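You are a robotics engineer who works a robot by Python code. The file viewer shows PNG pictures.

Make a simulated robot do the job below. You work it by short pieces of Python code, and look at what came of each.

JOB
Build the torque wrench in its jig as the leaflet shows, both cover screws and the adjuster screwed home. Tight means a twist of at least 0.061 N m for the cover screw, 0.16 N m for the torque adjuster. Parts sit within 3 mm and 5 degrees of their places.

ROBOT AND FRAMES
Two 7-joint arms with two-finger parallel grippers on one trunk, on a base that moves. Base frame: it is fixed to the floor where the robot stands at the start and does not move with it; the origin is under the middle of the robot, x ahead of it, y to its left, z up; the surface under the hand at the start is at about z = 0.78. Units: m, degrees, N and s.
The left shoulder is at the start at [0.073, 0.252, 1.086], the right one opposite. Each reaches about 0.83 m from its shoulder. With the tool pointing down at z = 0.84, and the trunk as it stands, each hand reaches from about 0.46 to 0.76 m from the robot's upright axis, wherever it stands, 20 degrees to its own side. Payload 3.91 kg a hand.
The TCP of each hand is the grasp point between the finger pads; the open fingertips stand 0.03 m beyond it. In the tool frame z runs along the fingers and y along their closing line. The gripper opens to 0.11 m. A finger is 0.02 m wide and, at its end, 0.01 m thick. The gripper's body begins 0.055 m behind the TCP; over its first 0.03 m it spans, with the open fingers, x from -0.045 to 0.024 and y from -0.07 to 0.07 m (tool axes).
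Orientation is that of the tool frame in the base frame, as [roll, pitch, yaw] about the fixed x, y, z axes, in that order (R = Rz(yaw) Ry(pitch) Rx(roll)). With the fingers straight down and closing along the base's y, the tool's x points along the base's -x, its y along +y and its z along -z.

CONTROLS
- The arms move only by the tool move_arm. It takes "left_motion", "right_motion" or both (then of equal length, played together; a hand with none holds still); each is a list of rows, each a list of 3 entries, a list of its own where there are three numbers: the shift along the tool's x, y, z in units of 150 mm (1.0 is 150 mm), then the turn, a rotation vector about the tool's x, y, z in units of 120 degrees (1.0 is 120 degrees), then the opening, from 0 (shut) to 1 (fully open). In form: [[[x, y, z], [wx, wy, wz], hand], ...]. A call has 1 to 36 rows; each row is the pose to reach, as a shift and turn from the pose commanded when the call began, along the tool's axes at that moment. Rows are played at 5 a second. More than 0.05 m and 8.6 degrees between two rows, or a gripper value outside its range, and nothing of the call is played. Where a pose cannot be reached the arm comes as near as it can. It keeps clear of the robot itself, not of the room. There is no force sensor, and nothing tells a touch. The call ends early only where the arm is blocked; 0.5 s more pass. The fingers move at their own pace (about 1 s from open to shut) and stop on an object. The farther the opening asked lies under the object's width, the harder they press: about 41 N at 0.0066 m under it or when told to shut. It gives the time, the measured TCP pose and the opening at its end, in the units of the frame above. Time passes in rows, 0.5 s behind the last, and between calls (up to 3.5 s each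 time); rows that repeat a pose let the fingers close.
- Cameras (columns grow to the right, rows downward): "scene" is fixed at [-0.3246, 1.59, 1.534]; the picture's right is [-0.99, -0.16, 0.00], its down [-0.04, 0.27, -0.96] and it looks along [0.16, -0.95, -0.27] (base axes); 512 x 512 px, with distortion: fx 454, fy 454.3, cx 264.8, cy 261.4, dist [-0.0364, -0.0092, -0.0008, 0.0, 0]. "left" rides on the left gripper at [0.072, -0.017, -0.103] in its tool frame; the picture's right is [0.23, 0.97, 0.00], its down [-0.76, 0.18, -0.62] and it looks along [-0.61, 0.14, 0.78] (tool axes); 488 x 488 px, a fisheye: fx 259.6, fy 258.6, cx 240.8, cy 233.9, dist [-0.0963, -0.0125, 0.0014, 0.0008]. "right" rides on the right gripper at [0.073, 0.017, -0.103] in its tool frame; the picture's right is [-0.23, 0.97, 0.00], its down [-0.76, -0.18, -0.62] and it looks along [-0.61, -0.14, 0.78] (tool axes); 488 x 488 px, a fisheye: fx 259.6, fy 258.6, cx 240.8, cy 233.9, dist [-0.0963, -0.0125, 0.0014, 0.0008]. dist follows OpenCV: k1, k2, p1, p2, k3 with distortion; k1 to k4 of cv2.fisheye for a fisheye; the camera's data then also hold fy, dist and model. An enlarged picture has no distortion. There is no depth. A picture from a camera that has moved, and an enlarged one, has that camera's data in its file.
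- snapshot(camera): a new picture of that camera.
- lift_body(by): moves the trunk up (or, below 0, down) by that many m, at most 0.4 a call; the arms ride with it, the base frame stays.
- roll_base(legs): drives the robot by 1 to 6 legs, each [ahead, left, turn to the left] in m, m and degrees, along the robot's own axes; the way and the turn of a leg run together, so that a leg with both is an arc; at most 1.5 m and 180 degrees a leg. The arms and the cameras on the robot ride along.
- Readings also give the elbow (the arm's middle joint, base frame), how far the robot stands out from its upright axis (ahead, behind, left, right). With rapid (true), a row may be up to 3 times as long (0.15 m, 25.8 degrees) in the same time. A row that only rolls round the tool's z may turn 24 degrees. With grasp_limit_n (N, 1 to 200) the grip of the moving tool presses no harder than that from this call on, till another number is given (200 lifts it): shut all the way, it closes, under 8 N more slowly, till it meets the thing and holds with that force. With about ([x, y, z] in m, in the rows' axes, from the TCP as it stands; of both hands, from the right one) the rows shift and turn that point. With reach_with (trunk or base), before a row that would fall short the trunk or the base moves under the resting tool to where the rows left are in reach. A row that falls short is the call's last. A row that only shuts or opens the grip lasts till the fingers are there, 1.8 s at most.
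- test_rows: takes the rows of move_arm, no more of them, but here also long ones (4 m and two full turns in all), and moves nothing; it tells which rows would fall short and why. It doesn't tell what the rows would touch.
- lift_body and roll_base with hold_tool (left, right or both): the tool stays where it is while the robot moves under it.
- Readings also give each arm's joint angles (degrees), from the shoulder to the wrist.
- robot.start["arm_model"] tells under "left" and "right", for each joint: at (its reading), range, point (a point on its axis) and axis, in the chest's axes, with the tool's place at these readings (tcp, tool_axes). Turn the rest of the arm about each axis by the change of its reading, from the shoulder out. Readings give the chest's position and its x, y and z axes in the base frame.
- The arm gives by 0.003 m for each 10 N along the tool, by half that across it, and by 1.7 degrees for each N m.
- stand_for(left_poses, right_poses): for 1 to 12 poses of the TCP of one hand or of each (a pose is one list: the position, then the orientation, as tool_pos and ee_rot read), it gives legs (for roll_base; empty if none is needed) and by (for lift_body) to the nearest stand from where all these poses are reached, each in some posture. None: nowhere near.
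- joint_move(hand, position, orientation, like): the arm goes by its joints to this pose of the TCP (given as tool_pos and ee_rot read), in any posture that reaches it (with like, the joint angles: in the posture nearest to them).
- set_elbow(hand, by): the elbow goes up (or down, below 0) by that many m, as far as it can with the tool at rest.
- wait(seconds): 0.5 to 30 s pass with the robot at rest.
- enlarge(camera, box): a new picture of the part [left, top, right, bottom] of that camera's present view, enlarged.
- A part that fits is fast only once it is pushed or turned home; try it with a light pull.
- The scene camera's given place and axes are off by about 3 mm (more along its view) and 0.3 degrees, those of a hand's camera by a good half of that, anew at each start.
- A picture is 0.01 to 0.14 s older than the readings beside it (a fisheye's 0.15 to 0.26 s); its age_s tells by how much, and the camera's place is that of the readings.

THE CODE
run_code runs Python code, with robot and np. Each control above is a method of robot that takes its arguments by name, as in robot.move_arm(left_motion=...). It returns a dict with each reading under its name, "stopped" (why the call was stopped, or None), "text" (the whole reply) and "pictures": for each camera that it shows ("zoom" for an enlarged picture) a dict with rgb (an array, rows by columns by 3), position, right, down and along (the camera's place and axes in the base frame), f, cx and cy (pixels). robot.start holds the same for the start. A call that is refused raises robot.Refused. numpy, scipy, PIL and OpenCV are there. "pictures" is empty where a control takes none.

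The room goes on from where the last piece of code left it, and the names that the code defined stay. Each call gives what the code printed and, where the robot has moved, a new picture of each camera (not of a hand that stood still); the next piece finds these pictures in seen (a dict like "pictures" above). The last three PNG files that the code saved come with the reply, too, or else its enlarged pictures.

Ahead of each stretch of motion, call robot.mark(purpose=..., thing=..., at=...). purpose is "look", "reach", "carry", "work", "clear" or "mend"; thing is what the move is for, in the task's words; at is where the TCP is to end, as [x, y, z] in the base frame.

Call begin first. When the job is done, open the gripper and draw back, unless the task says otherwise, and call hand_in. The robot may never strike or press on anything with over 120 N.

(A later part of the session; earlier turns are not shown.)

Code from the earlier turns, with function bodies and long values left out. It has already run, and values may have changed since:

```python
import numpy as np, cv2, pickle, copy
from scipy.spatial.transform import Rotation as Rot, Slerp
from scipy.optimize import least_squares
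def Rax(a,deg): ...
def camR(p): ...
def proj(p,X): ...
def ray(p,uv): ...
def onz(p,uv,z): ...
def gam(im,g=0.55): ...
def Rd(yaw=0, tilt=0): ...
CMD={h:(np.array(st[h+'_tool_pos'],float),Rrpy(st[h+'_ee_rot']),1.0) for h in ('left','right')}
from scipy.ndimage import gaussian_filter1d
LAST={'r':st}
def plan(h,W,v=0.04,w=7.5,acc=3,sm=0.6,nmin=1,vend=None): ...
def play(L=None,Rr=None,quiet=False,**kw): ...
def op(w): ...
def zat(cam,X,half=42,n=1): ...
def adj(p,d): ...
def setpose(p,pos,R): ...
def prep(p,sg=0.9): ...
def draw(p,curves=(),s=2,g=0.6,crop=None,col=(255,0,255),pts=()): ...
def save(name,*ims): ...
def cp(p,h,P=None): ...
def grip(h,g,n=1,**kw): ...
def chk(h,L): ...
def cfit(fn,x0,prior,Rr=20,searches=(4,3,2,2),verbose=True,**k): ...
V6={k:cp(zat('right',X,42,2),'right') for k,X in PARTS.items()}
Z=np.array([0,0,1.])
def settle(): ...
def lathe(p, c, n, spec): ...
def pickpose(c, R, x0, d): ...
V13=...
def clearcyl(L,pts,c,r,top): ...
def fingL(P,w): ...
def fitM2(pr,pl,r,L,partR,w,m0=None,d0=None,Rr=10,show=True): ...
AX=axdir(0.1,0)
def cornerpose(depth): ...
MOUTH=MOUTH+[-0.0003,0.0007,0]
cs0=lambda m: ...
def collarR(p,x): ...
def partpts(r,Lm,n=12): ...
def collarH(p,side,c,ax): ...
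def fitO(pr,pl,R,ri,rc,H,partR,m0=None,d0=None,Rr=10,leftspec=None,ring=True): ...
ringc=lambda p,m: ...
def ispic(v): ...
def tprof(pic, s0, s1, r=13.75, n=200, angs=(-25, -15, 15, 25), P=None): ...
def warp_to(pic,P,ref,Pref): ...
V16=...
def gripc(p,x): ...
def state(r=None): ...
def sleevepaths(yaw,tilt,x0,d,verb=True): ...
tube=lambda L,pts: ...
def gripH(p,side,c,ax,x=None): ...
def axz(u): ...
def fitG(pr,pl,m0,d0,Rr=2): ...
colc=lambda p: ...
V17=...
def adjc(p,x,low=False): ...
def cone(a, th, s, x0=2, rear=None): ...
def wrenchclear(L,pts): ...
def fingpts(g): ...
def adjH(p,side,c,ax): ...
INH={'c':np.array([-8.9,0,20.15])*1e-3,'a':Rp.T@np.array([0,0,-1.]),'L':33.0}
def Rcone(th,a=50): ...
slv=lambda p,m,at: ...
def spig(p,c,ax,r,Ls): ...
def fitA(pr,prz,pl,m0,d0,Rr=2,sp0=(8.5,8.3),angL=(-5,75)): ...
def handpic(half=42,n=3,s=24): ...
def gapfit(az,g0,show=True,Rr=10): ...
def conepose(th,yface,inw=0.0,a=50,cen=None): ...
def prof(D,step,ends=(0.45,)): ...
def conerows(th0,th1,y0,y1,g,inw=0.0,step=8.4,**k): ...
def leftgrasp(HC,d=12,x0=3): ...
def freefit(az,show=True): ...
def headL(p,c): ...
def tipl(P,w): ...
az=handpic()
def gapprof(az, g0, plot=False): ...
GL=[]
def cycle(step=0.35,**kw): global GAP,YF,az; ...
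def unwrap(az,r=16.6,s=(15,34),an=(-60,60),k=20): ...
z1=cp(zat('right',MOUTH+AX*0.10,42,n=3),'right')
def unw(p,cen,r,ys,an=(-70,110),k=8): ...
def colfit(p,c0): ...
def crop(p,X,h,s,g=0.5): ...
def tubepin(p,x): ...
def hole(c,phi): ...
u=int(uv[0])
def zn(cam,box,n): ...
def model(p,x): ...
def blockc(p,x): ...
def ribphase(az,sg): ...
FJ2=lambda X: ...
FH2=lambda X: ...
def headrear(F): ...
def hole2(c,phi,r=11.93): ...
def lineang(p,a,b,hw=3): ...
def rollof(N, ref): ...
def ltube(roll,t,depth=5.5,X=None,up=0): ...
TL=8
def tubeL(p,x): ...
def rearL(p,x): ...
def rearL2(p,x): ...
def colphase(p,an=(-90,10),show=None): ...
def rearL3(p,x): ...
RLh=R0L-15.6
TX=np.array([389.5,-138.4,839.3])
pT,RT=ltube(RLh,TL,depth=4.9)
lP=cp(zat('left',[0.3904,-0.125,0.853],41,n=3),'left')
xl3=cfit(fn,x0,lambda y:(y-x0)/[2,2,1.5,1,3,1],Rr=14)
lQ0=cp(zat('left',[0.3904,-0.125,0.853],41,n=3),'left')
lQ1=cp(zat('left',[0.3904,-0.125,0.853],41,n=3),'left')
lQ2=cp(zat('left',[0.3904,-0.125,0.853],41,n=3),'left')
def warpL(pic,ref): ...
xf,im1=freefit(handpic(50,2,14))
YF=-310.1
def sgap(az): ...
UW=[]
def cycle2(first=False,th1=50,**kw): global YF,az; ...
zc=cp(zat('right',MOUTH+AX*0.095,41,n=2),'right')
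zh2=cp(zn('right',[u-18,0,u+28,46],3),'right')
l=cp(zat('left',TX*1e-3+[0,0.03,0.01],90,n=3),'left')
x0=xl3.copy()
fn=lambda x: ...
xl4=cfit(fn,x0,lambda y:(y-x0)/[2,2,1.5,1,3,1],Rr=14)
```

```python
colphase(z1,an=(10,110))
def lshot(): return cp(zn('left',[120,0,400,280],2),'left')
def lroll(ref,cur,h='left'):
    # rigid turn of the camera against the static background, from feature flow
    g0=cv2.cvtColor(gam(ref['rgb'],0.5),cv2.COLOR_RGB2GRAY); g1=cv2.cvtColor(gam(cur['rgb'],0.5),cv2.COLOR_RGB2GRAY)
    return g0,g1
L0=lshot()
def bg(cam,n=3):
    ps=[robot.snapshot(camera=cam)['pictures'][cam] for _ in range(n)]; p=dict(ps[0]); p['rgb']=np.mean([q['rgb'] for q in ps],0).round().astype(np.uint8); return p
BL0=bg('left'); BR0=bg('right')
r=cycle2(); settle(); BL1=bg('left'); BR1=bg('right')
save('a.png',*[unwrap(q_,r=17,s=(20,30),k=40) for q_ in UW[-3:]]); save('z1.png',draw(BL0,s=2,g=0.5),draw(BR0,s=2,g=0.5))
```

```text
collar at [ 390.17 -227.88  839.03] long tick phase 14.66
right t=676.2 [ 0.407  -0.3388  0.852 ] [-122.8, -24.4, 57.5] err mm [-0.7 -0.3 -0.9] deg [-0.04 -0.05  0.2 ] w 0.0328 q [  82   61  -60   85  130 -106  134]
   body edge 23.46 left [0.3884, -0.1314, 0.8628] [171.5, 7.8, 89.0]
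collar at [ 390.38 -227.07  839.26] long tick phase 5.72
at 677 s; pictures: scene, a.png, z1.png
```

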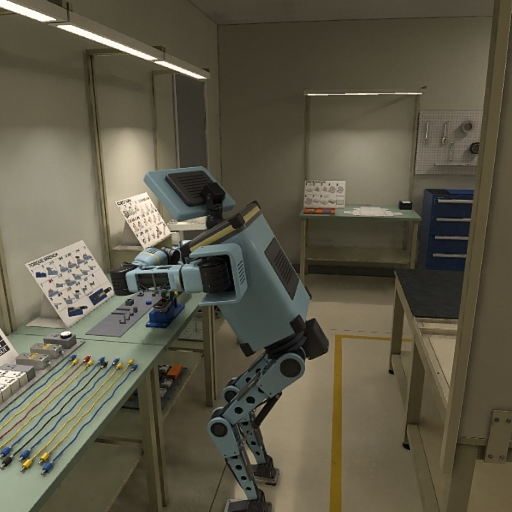

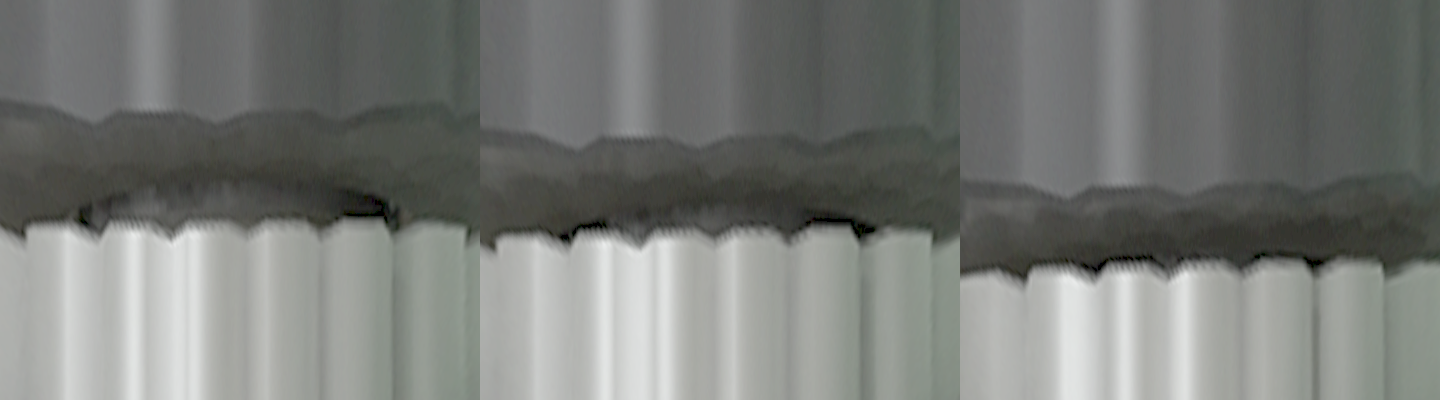

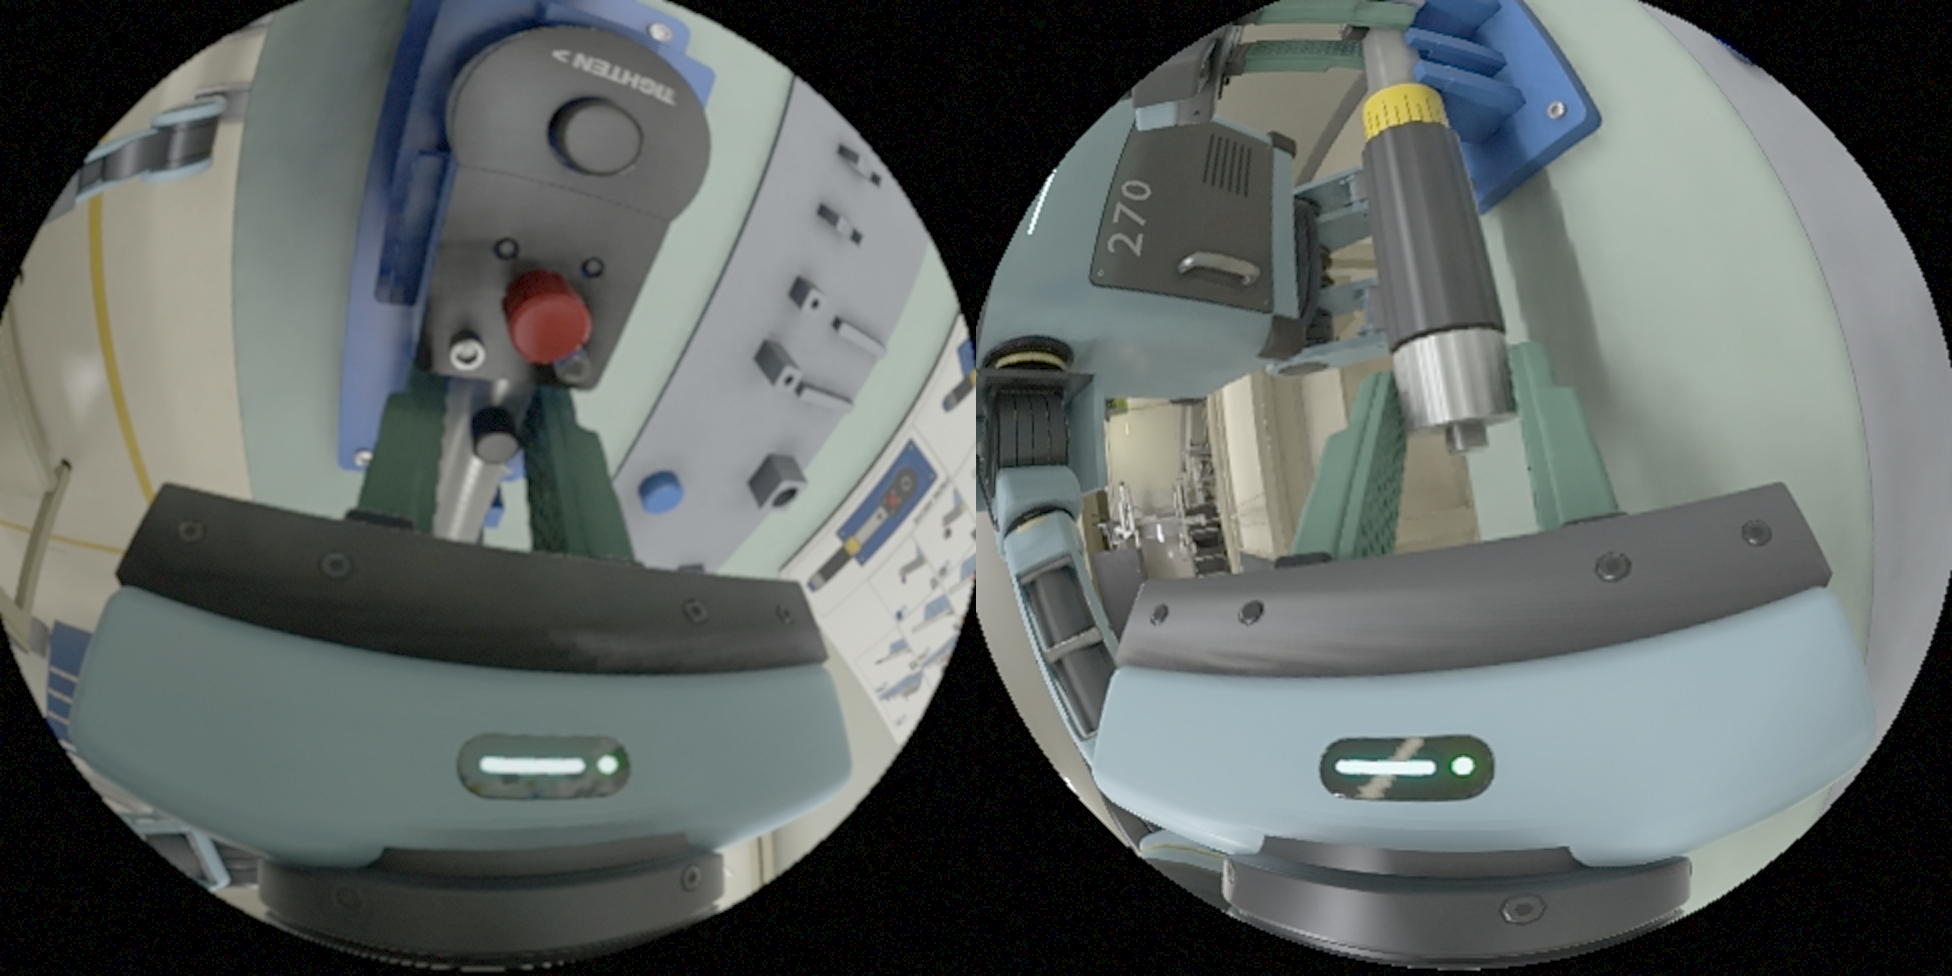

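```python
def camturn(p0,p1,h,polys,verbose=True):
    g=lambda p: cv2.cvtColor(gam(p['rgb'],0.5),cv2.COLOR_RGB2GRAY); g0,g1=g(p0),g(p1)
    g1=np.clip(g1.astype(float)*g0.mean()/g1.mean(),0,255).astype(np.uint8)
    a=cp(p0,h); X=[];U=[]
    for poly,zz in polys:
        m=np.zeros_like(g0); cv2.fillPoly(m,[(np.array(poly)/2).astype(np.int32)],255)
        f=cv2.goodFeaturesToTrack(g0,60,0.02,4,mask=m)
        if f is None: continue
        f1,st,er=cv2.calcOpticalFlowPyrLK(g0,g1,f,None,winSize=(13,13),maxLevel=2); k=st[:,0]==1; f=f[k,0].astype(float); f1=f1[k,0].astype(float)
        X.append(onz(a,f,zz) if zz<1 else a['position']+ray(a,f)*zz); U.append(f1)
    X=np.concatenate(X); U=np.concatenate(U); c=CMD[h][0]+CMD[h][1][:,2]*0.025
    def res(y):
        Rr=Rot.from_rotvec(np.radians(y[:3])).as_matrix(); q=setpose(a,c+Rr@(a['position']-c)+y[3:]*1e-3,Rr@camR(a)); return (proj(q,X)-U).ravel()
    s=least_squares(res,np.zeros(6),loss='cauchy',f_scale=0.15); sd=np.sqrt(np.diag(np.linalg.inv(s.jac.T@s.jac)))*0.12
    if verbose: print(h,'turn deg',s.x[:3].round(2),'shift mm',s.x[3:].round(2),'sd',sd[1].round(3),'n',len(X))
    return s.x
PLy=[([(790,110),(900,150),(900,370),(810,520),(640,520),(640,450),(720,270)],0.795),([(900,430),(960,330),(965,560),(920,720),(850,640),(820,590)],0.83),([(20,420),(100,200),(220,200),(225,440),(140,490),(20,620)],0.0),([(345,440),(380,440),(380,470),(345,470)],0.792),([(640,15),(680,15),(680,50),(640,50)],0.792)]
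PRy=[([(135,405),(290,400),(330,450),(300,540),(170,580),(135,520)],2.5),([(490,30),(560,10),(630,120),(520,210)],0.80),([(120,280),(160,130),(320,140),(300,310)],0.0+1.0001)]
PRy=PRy[:2]
camturn(BL0,BL1,'left',PLy); camturn(BR0,BR1,'right',PRy)
r=cycle2(); settle(); BL2=bg('left'); BR2=bg('right')
camturn(BL0,BL2,'left',PLy); camturn(BR0,BR2,'right',PRy); print(LAST['r']['left_gripper_width'])
save('a.png',*[unwrap(q_,r=17,s=(20,30),k=40) for q_ in UW[-3:]])
```

```text
left turn deg [ 0.04 -0.04 -0.21] shift mm [ 0.18 -0.06  0.09] sd 0.008 n 126
right turn deg [ 0.07 -0.14 -0.06] shift mm [0.45 0.18 0.42] sd 0.007 n 82
right t=684.3 [ 0.4086 -0.3398  0.854 ] [-123.0, -24.3, 57.5] err mm [ 0.9 -1.8  1.1] deg [-0.22 -0.15  0.12] w 0.0325 q [  83   62  -61   86  130 -106  135]
   body edge 24.55 left [0.3884, -0.1313, 0.8626] [171.6, 7.9, 89.0]
collar at [ 391.14 -226.06  839.89] long tick phase 4.79
left turn deg [-0.02 -0.   -0.17] shift mm [ 0.1  -0.08 -0.01] sd 0.008 n 126
right turn deg [-0.2  -0.16 -0.04] shift mm [ 0.25 -0.02  0.46] sd 0.007 n 82
0.0228
at 685 s; pictures: scene, a.png
```

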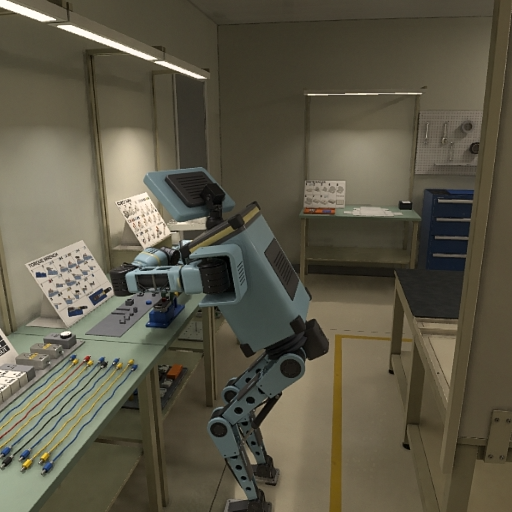

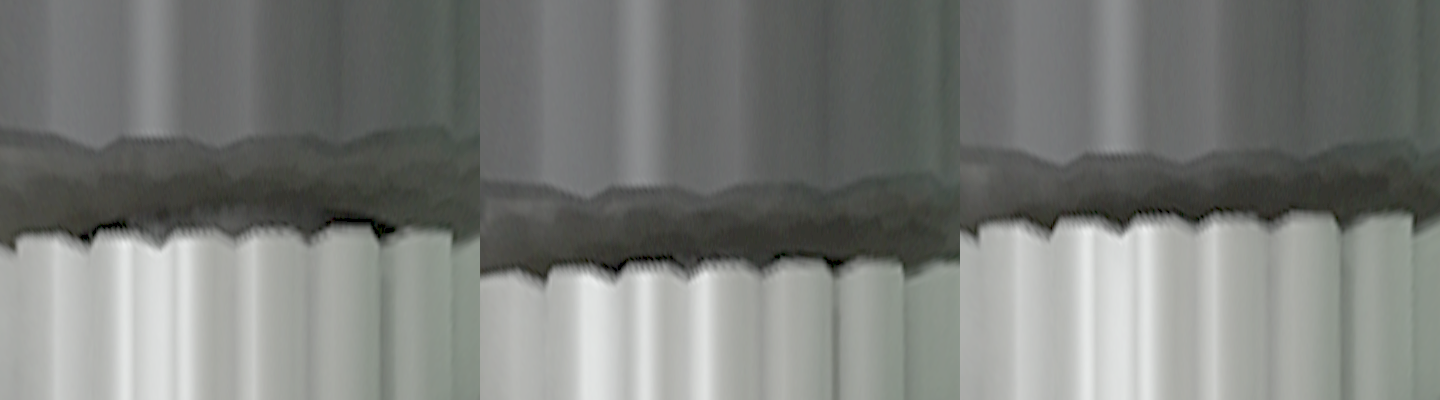

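```python
r=cycle2(); settle(); BL3=bg('left'); BR3=bg('right')
camturn(BL0,BL3,'left',PLy); camturn(BR0,BR3,'right',PRy); print(LAST['r']['left_gripper_width'])
save('a.png',*[unwrap(q_,r=17,s=(20,30),k=40) for q_ in UW[-3:]])
```

```text
right t=692.3 [ 0.4077 -0.3377  0.8538] [-123.3, -24.6, 57.4] err mm [-0.  -0.1  0.9] deg [-0.11 -0.54 -0.1 ] w 0.0334 q [  82   62  -60   86  130 -106  135]
   body edge 23.48 left [0.3872, -0.1314, 0.8641] [171.8, 8.0, 88.8]
collar at [ 390.02 -226.75  839.13] long tick phase 4.70
left turn deg [-0.11  0.23 -0.35] shift mm [ 0.27 -0.15  0.3 ] sd 0.009 n 126
right turn deg [-0.02 -0.42 -0.31] shift mm [0.96 0.42 1.16] sd 0.008 n 82
0.0228
at 693 s; pictures: scene, a.png
```

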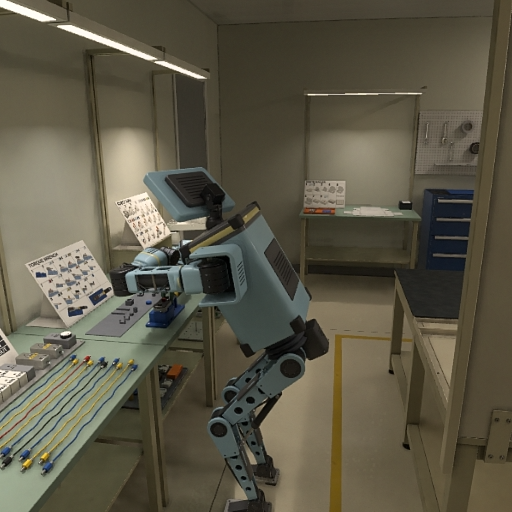

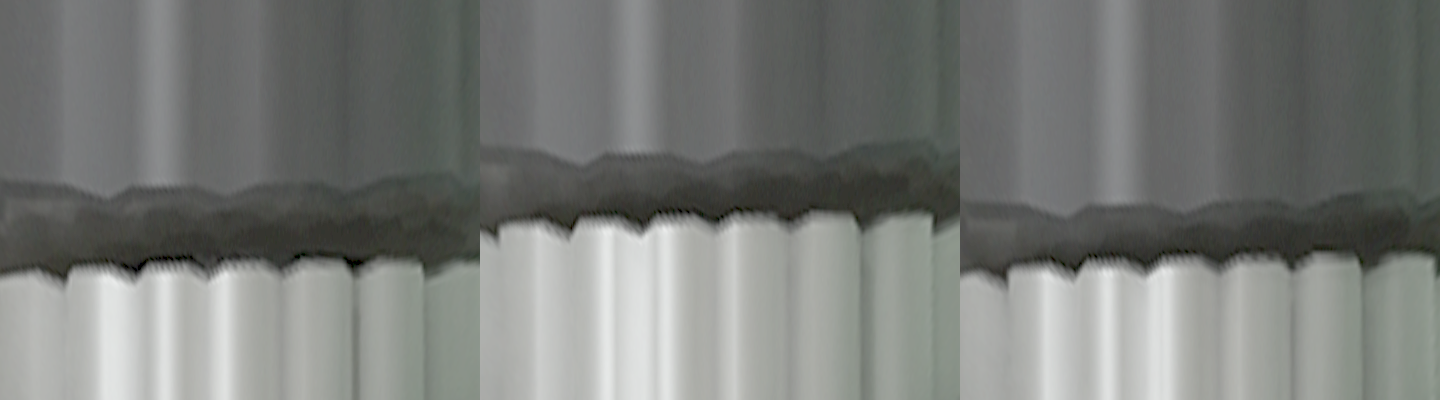

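```python
YF=-309.0+1.0; print(CMD['right'][0],conepose(50,YF)[0],YF)
YF=(CMD['right'][0][1]+ (CMD['right'][1]@(INH['c']+INH['a']*0.024))[1])*1000-0.2; print(YF)
p,R,g=CMD['right']; o=op(0.042)
robot.mark(purpose='work',thing='torque adjuster (tighten)',at=[float(v) for v in conepose(45,YF)[0]])
play(None,[(p,R,o)]+conerows(50,5,YF,YF,o)); settle(); BLf=bg('left'); camturn(BL0,BLf,'left',PLy)
azT0=handpic(n=2); azT0['_P']=CMD['right'][:2]
play(None,[(*conepose(5,YF),0.0)]+conerows(5,25,YF,YF+0.1,0.0,step=5),grasp_limit_n=22); settle()
BL4=bg('left'); camturn(BL0,BL4,'left',PLy); print(LAST['r']['left_gripper_width'])
azT1=handpic(n=2); azT1['_P']=CMD['right'][:2]
def wunw(az,an=(-30,70)):
    P=az['_P']; c0=(P[0]+P[1]@INH['c'])*1000; x,_=freefit(az); return unw(az,x[[0,2]],16.9,(x[1]+19,x[1]+29),an=an,k=20)
save('a.png',np.vstack([wunw(azT0),wunw(azT1)]))
```

```text
[ 0.4077 -0.3376  0.8529] [ 0.4077 -0.3381  0.8529] -308.0
-307.6999999999999
right t=695.0 [ 0.3921 -0.3381  0.8599] [-173.7, -39.7, 85.7] err mm [-1.2 -0.3 -0.5] deg [-0.13 -0.16 -0.26] w 0.0416 q [ 71  83 -52 114 120 -68 111]
left turn deg [-0.13 -0.03 -0.  ] shift mm [-0.08 -0.06  0.25] sd 0.008 n 126
right t=697.9 [ 0.4005 -0.338   0.8568] [-149.1, -35.9, 70.8] err mm [ 0.1 -0.3 -1.7] deg [ 0.14 -0.42  0.07] w 0.0333 q [ 76  72 -53 102 122 -88 123]
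left turn deg [-0.07  0.47  0.04] shift mm [-0.21 -0.07  0.13] sd 0.008 n 126
0.0228
adjuster rear at [ 391.05 -331.11  837.32] off [-0.45  0.49 -1.98] tool [-0.9   0.43  1.84]
adjuster rear at [ 390.81 -331.76  837.66] off [-0.69 -0.16 -1.64] tool [-1.26  0.07  1.26]
at 698 s; pictures: scene, right, a.png
```

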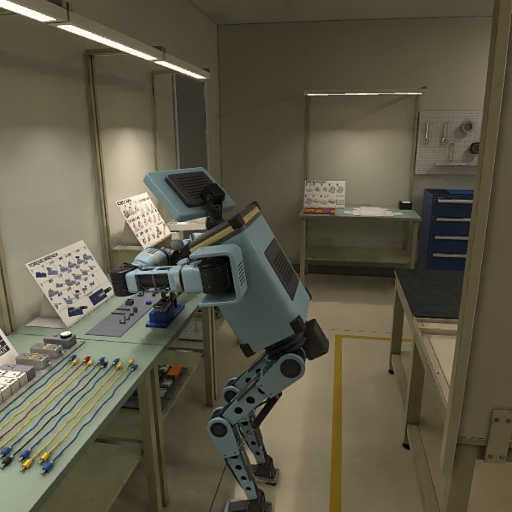

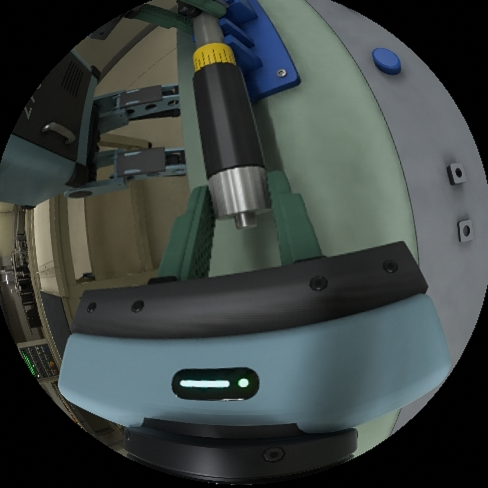

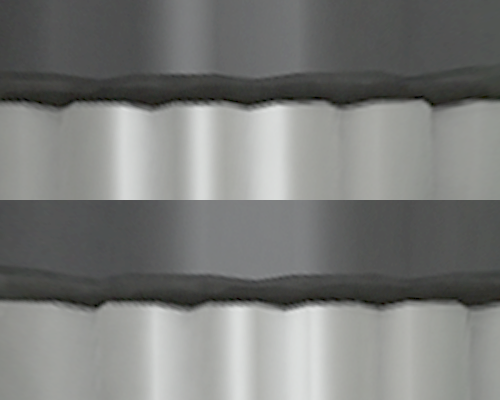

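```python
CP0=np.array([0.522,-0.228,0.79])
V18={'cap':cp(zat('right',CP0,41,n=2),'right'),'lcap':cp(zat('left',CP0,41,n=3),'left')}
def capc(p,x):
    c=x[:3];R,rt,dc,H=x[3:7]
    return lathe(p,c,Z,[('full',0,rt,32),('sil',dc+0.7,R,H-0.7),('near',H-0.2,R-0.05,70),('far',dc,R,40)])[:4]
ps_=[V6['cap'],V13['cap'],V16['cap'],V17['cap'],V18['cap'],V18['lcap']]
for p in ps_: p['_g']=prep(p)
XK=np.array([522,-228,795.5,13.3,11.3,2,11.])
save('a.png',*[draw(p,capc(p,XK),s=2,crop=(CP0,120)) for p in ps_[:4]]); save('z1.png',*[draw(p,capc(p,XK),s=2,crop=(CP0,120)) for p in ps_[4:]],draw(zat('scene',MOUTH,42),s=2))
```

```text
at 698 s; pictures: a.png, z1.png
```

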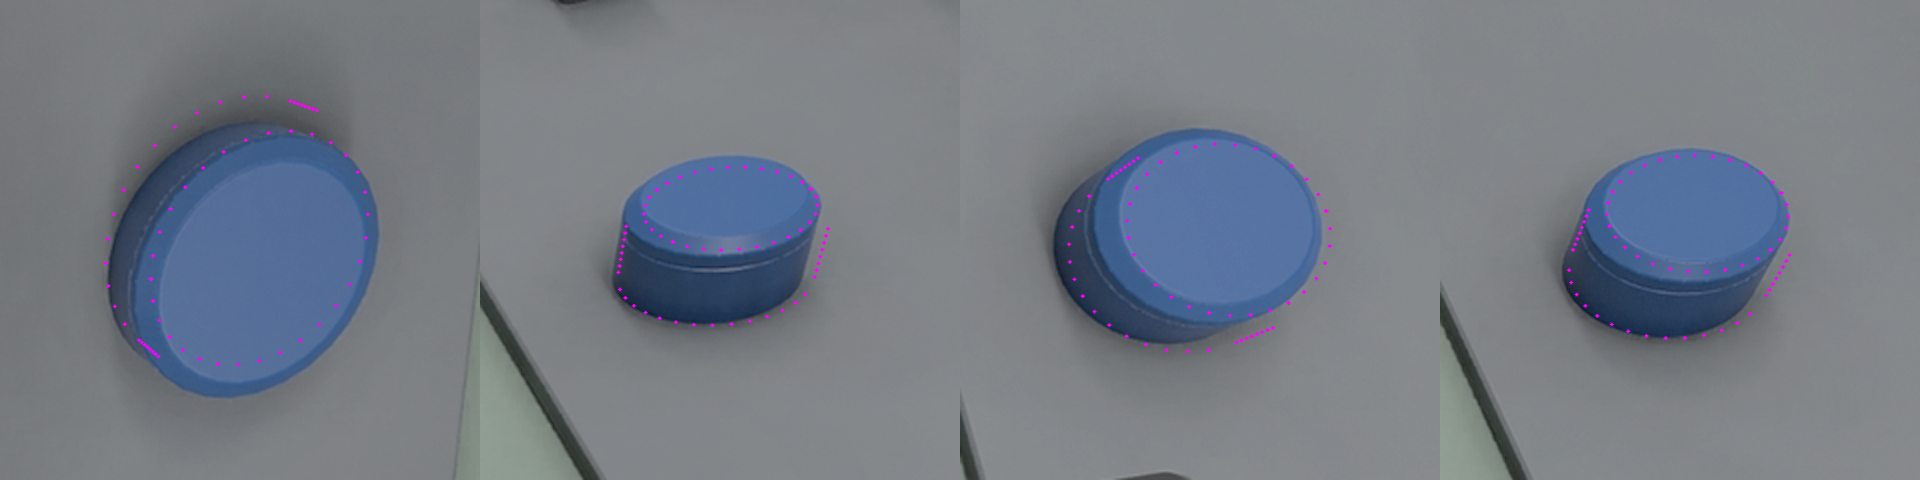

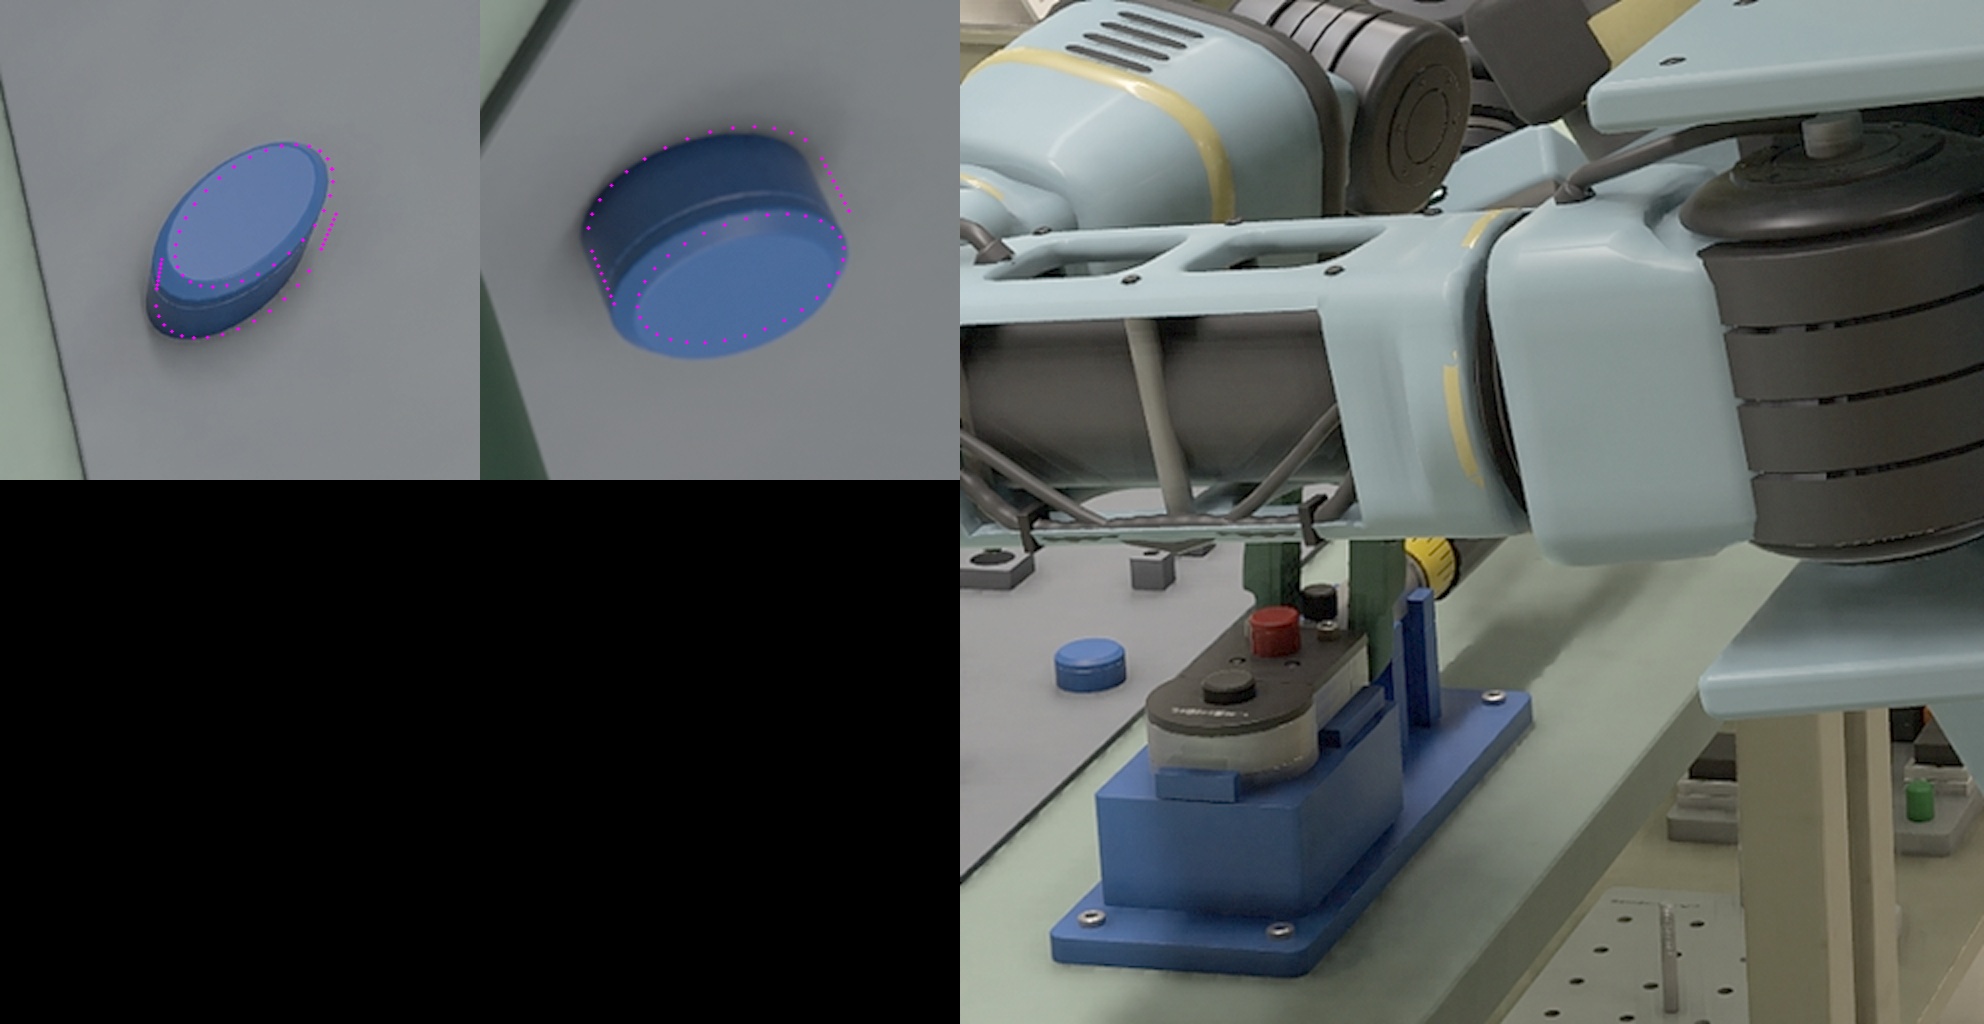

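```python
def capc(p,x,c=None,n=Z):
    c=x[:3] if c is None else c; R,rt,dc,H=x[3:7]
    return lathe(p,c,n,[('full',0,rt,32),('sil',dc+0.7,R,H-0.7),('near',H-0.2,R-0.05,70),('near',dc,R,70)])
x0=np.r_[520,-228.5,797.3,13.0,11.2,1.8,12.3,np.zeros(3*len(ps_))]
def fn(x):
    o=[]
    for i,p in enumerate(ps_):
        q=adj(p,np.r_[x[7+3*i:10+3*i],0,0,0]); o.append((q,capc(q,x[:7])))
    return o
x=cfit(fn,x0,lambda y:(y-x0)/np.r_[3,3,2,1,1,1,2,np.ones(3*len(ps_))*1.0],Rr=14,searches=(4,3,2,2))
o=fn(x); save('a.png',*[draw(p,c,s=2,crop=(CP0,120)) for p,c in o[:4]]); save('z1.png',*[draw(p,c,s=2,crop=(CP0,120)) for p,c in o[4:]])
```

```text
shifts [array([-9., 14.]), array([ 2., -2.]), array([-1., -6.]), array([ 1., -2.]), array([ 0., -3.]), array([3., 1.])]
fit [ 520.72 -227.14  797.12   12.89   10.86    1.87   13.08    0.76   -0.61   -1.86   -0.15   -0.04    0.56    0.42    0.19   -0.48   -0.4    -0.2    -0.18
    0.57   -0.07   -0.28    0.45   -1.35    0.1 ] 
 sd [0.51 0.55 0.73 0.05 0.05 0.09 0.1  0.63 0.55 0.83 0.54 0.6  0.74 0.62 0.48 0.76 0.55 0.5  0.67 0.61 0.63 0.61 0.5  0.82 0.82] medres 0.09
at 698 s; pictures: a.png, z1.png
```

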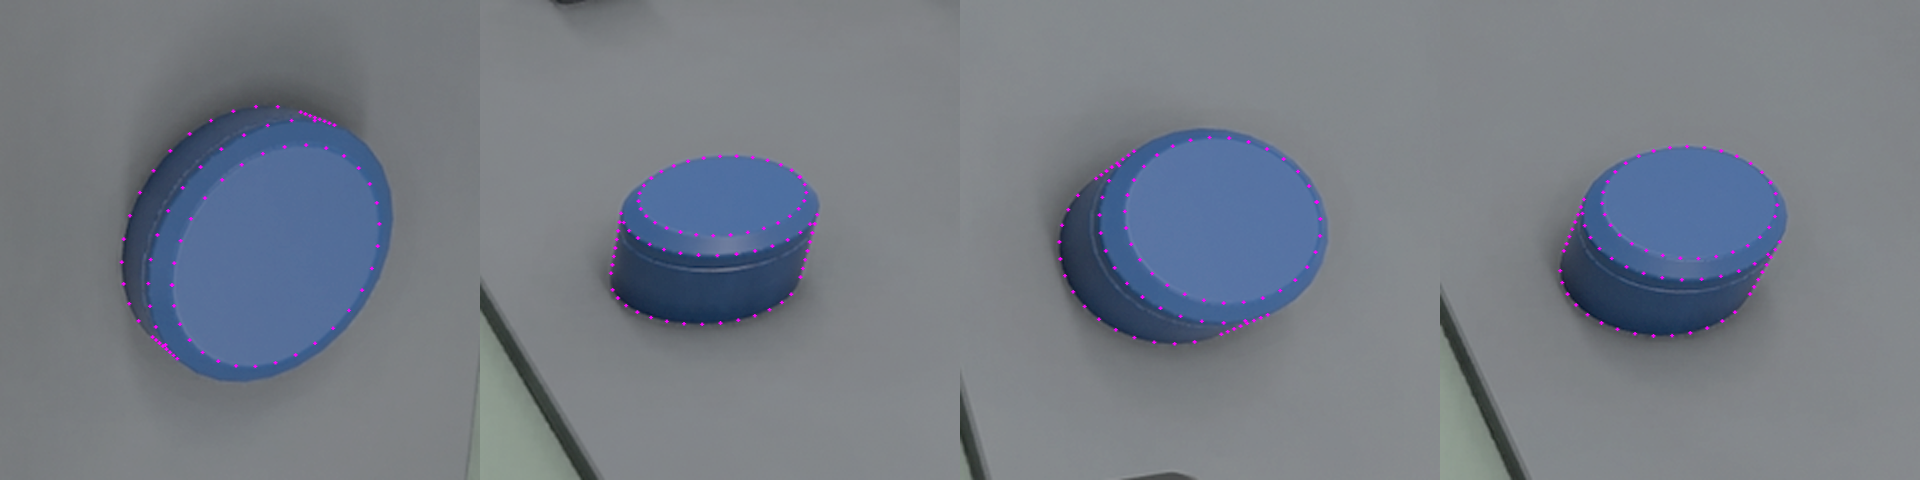

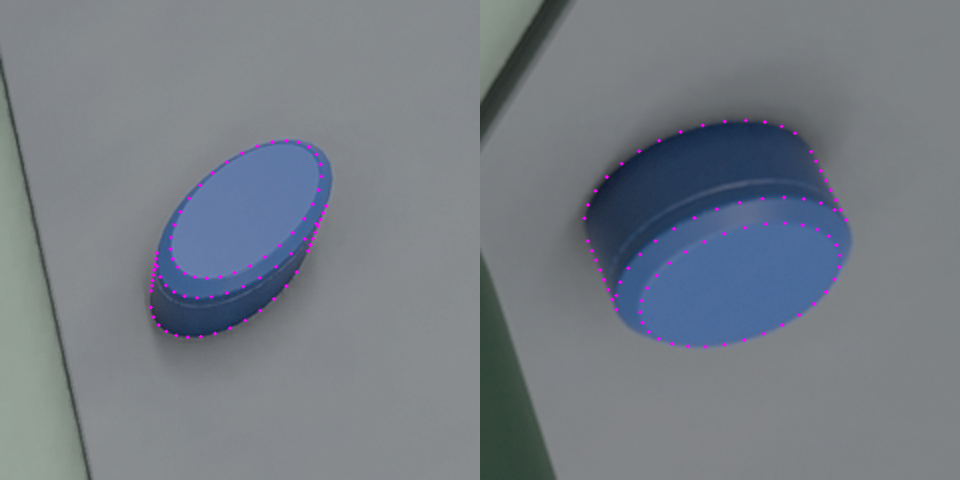

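```python
XK=x[:7].copy()
def boxpts(lo,hi,st=0.012): 
    g_=np.stack(np.meshgrid(*[np.linspace(a_,b_,int(np.ceil((b_-a_)/st))+1) for a_,b_ in zip(lo,hi)],indexing='ij'),-1).reshape(-1,3); return g_
cylp=np.array([[0.052*np.cos(t),0.052*np.sin(t),z_] for t in np.linspace(0,2*np.pi,24,endpoint=False) for z_ in np.arange(-0.26,-0.119,0.014)])
def handmodel(h): 
    s=1 if h=='right' else -1
    return np.r_[boxpts([-0.045,-0.072,-0.085],[0.026,0.072,-0.055]),boxpts([-0.035,-0.07,-0.125],[0.03,0.07,-0.085]),boxpts([0.05,s*0.017-0.022,-0.15],[0.097,s*0.017+0.022,-0.085]),cylp,boxpts([-0.01,-0.035,-0.055],[0.01,0.035,0.0])]
from scipy.spatial import cKDTree
HMR,HML=handmodel('right'),handmodel('left')
def lrclear(L):
    T=cKDTree(CMD['left'][0]+HML@CMD['left'][1].T); return np.array([T.query(p+HMR@R.T)[0].min()*1000 for p,R,g in L]).round(0)
for a_ in (12,20):
    print(a_,[(yw,lrclear([(pickpose(XK[:3]*1e-3,Rd(yw,a_),5,9.5),Rd(yw,a_),0)])[0]) for yw in (-95,-85,-75,-65,-55,0,20,40)])
```

```text
12 [(-95, np.float64(9.0)), (-85, np.float64(9.0)), (-75, np.float64(19.0)), (-65, np.float64(16.0)), (-55, np.float64(7.0)), (0, np.float64(16.0)), (20, np.float64(11.0)), (40, np.float64(23.0))]
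20 [(-95, np.float64(9.0)), (-85, np.float64(7.0)), (-75, np.float64(9.0)), (-65, np.float64(5.0)), (-55, np.float64(2.0)), (0, np.float64(8.0)), (20, np.float64(11.0)), (40, np.float64(22.0))]
at 698 s; pictures: none, as the robot has not moved
```

```python
robot.mark(purpose='clear',thing='torque adjuster',at=[float(v) for v in CMD['right'][0]])
grip('right',op(0.044))
BLg=bg('left'); camturn(BL0,BLg,'left',PLy)
zc=cp(zat('right',MOUTH+AX*0.095,41,n=2),'right'); colphase(zc,an=(-20,85))
pTn=CMD['left'][0]; pT0,_=ltube(RLh,TL,depth=4.9); dy=pTn-pT0; print(dy)
pE,RE=ltube(RLh-4.8,TL,depth=4.9)
robot.mark(purpose='work',thing='tube (last roll taken out)',at=[float(v) for v in pE+dy])
play([(ltube(RLh-4.8*u_,TL,depth=4.9)[0]+dy+[0.0003,0.0004,0],ltube(RLh-4.8*u_,TL)[1],0.0) for u_ in (0.3,0.75,1.0)],None); settle()
zc=cp(zat('right',MOUTH+AX*0.095,41,n=2),'right'); colphase(zc,an=(-20,85)); print(LAST['r']['left_gripper_width'])
l=cp(zat('left',TX*1e-3+[0,0.03,0.01],90,n=3),'left'); x0=xl4.copy(); fn=lambda x:[(l,rearL3(l,x))]
xl5=cfit(fn,x0,lambda y:(y-x0)/[2,2,1.5,1,3,1],Rr=14)
save('a.png',draw(l,rearL3(l,xl5),s=2),draw(zc,s=2,g=0.5))
```

```text
right t=698.9 [ 0.3991 -0.337   0.8565] [-148.6, -35.6, 70.6] err mm [-1.3  0.7 -2. ] deg [-0.01  0.06  0.17] w 0.044 q [ 76  72 -53 102 122 -88 123]
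left turn deg [-0.11  0.17  0.05] shift mm [-0.26 -0.03  0.2 ] sd 0.007 n 126
collar at [ 390.99 -227.7   840.15] long tick phase 4.39
[0.     0.0028 0.    ]
left t=699.8 [ 0.3838 -0.1312  0.8639] [167.0, 7.9, 88.6] err mm [-0.3 -0.2  0.5] deg [-0.1   0.53  0.39] w 0.0228 q [113  -3 -91 103  68 -87  16]
collar at [ 390.92 -227.46  840.39] long tick phase 29.52
0.0228
shifts [array([ 2., -1.])]
fit [390.55 -52.16 853.48  -1.01   0.08  -0.27] 
 sd [0.27 0.23 0.58 0.27 0.45 0.39] medres 0.05
at 700 s; pictures: scene, right, left, a.png
```

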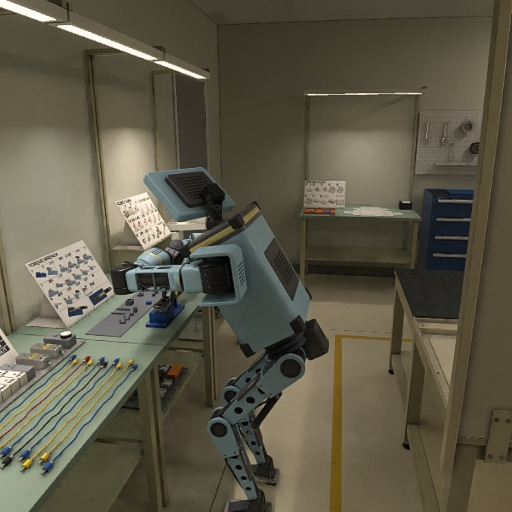

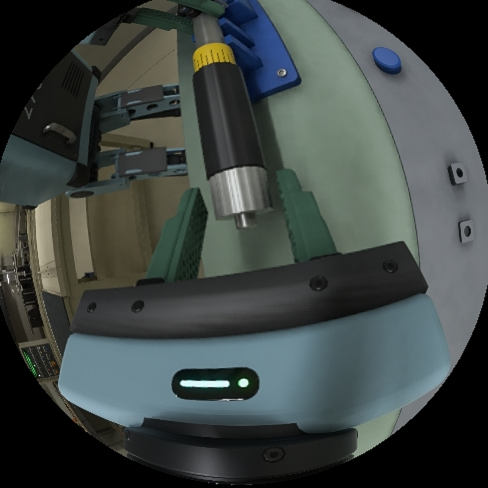

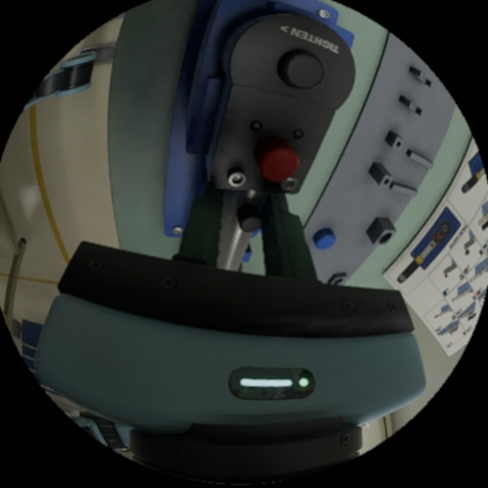

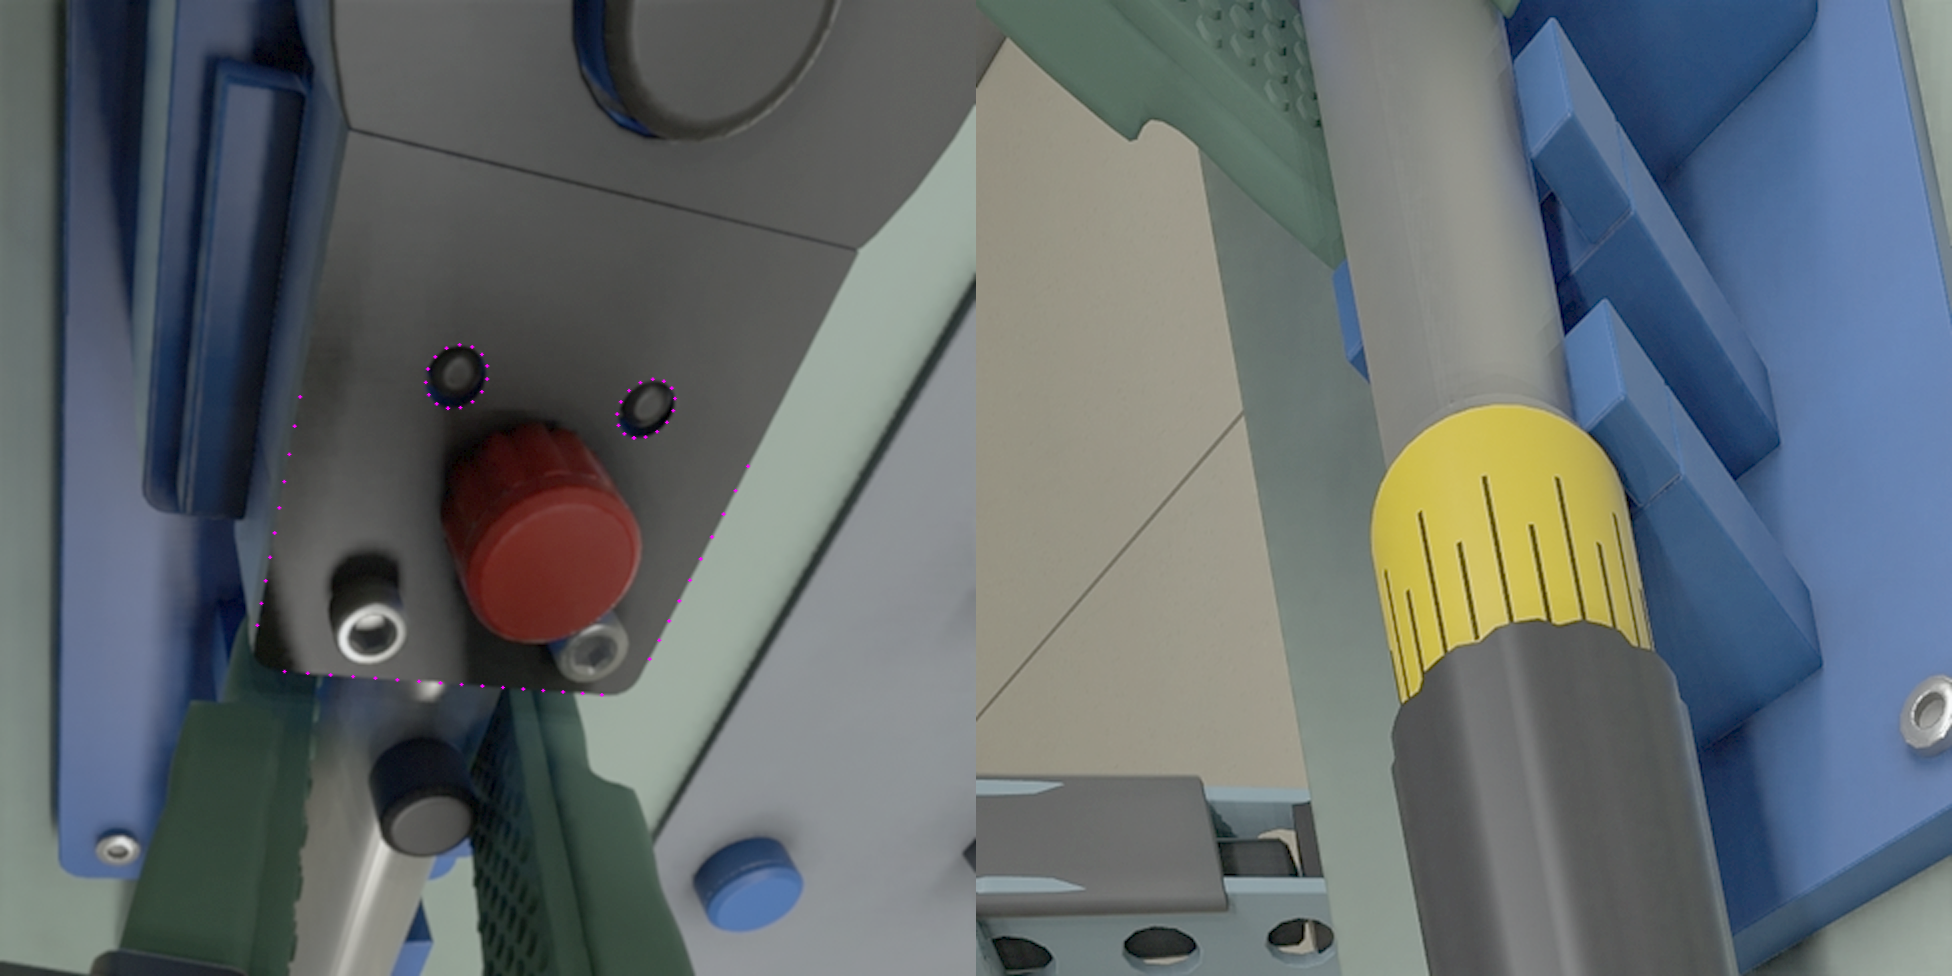

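```python
robot.mark(purpose='clear',thing='tube',at=[0.374,-0.05,1.0])
grip('left',op(0.034))
zc=cp(zat('right',MOUTH+AX*0.095,41,n=2),'right'); colphase(zc,an=(-20,85))
pL,RL0,_=CMD['left']; RLo=Rd(-90,50); pLo=np.array([0.374,-0.045,0.995]); upL=Rax([0,1,0],RLh-4.8)@Z
LL=plan('left',[(pL+upL*0.045+[0,0.002,0],RL0,op(0.04),0.018),(pLo,RLo,op(0.05),0.03)])
TK=15; Rp=Rd(-65,TK); pp=pickpose(XK[:3]*1e-3,Rp,4,9.5); hov=pp+[0,0,0.028]
p,R,g=CMD['right']; Rm=Slerp([0,1],Rot.from_matrix([R,Rp]))
LR=plan('right',[(p-R[:,2]*0.036,R,op(0.046),0.018),(np.array([0.48,-0.31,0.895]),Rm(0.55).as_matrix(),op(0.044),0.03),(hov+[0,-0.008,0.012],Rp,op(0.042),0.025),(hov,Rp,op(0.042),0.012)])
n=max(len(LL),len(LR)); cl=[]
for i in range(n):
    a_=LL[min(i,len(LL)-1)]; b_=LR[min(i,len(LR)-1)]; cl.append(round(cKDTree(a_[0]+HML@a_[1].T).query(b_[0]+HMR@b_[1].T)[0].min()*1000))
print(len(LL),len(LR),cl); print(chk('left',LL),chk('right',LR+[(pp,Rp,0.3)]))
def wrenchclear(L,pts,y0=-0.34):
    out=[]
    for p,R,g in L:
        X=p+pts@R.T; rr=np.hypot(X[:,0]-0.3912,X[:,2]-MOUTH[2]); out.append(np.min(np.hypot((rr-0.018).clip(0),np.maximum(y0-X[:,1],0)+np.maximum(X[:,1]+0.06,0))))
    return (np.array(out)*1000).round(0)
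print('right fingers',[wrenchclear([l_],fingpts(l_[2]))[0] for l_ in LR],'body',wrenchclear(LR,HMR).tolist())
print('left tips',np.array([(p+fingpts(g)@R.T)[:,2].min() for p,R,g in LL]).round(3),np.array([l_[0][1] for l_ in LL]).round(3))
print('stands',[clearcyl(LR+[(pp,Rp,0)],np.r_[HMR,fingpts(0.4)],c,r_,t) for c,r_,t in [([0.605,-0.203],0.025,0.815),([0.539,-0.329],0.01,0.80),([0.538,-0.125],0.01,0.808)]])
```

```text
left t=700.9 [ 0.3842 -0.1299  0.8635] [166.8, 7.8, 88.6] err mm [0.1 1.1 0.1] deg [-0.01  0.32  0.42] w 0.0343 q [114  -3 -92 104  68 -87  17]
collar at [ 391.05 -227.92  839.97] long tick phase 29.63
12 16 [156, 162, 170, 170, 165, 164, 166, 170, 167, 155, 137, 111, 90, 83, 82, 82]
every row is in reach every row is in reach
right fingers [np.float64(4.0), np.float64(4.0), np.float64(7.0), np.float64(10.0), np.float64(9.0), np.float64(13.0), np.float64(20.0), np.float64(31.0), np.float64(41.0), np.float64(47.0), np.float64(56.0), np.float64(66.0), np.float64(75.0), np.float64(78.0), np.float64(78.0), np.float64(78.0)] body [5.0, 13.0, 26.0, 36.0, 38.0, 41.0, 46.0, 54.0, 61.0, 62.0, 64.0, 67.0, 64.0, 57.0, 53.0, 52.0]
left tips [0.83  0.838 0.851 0.867 0.881 0.896 0.911 0.927 0.943 0.957 0.965 0.968] [-0.131 -0.131 -0.13  -0.127 -0.118 -0.105 -0.092 -0.078 -0.065 -0.054 -0.047 -0.045]
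stands [28, 61, 65]
at 701 s; pictures: scene, left, 2755_zoom.png, 2756_zoom.png
```

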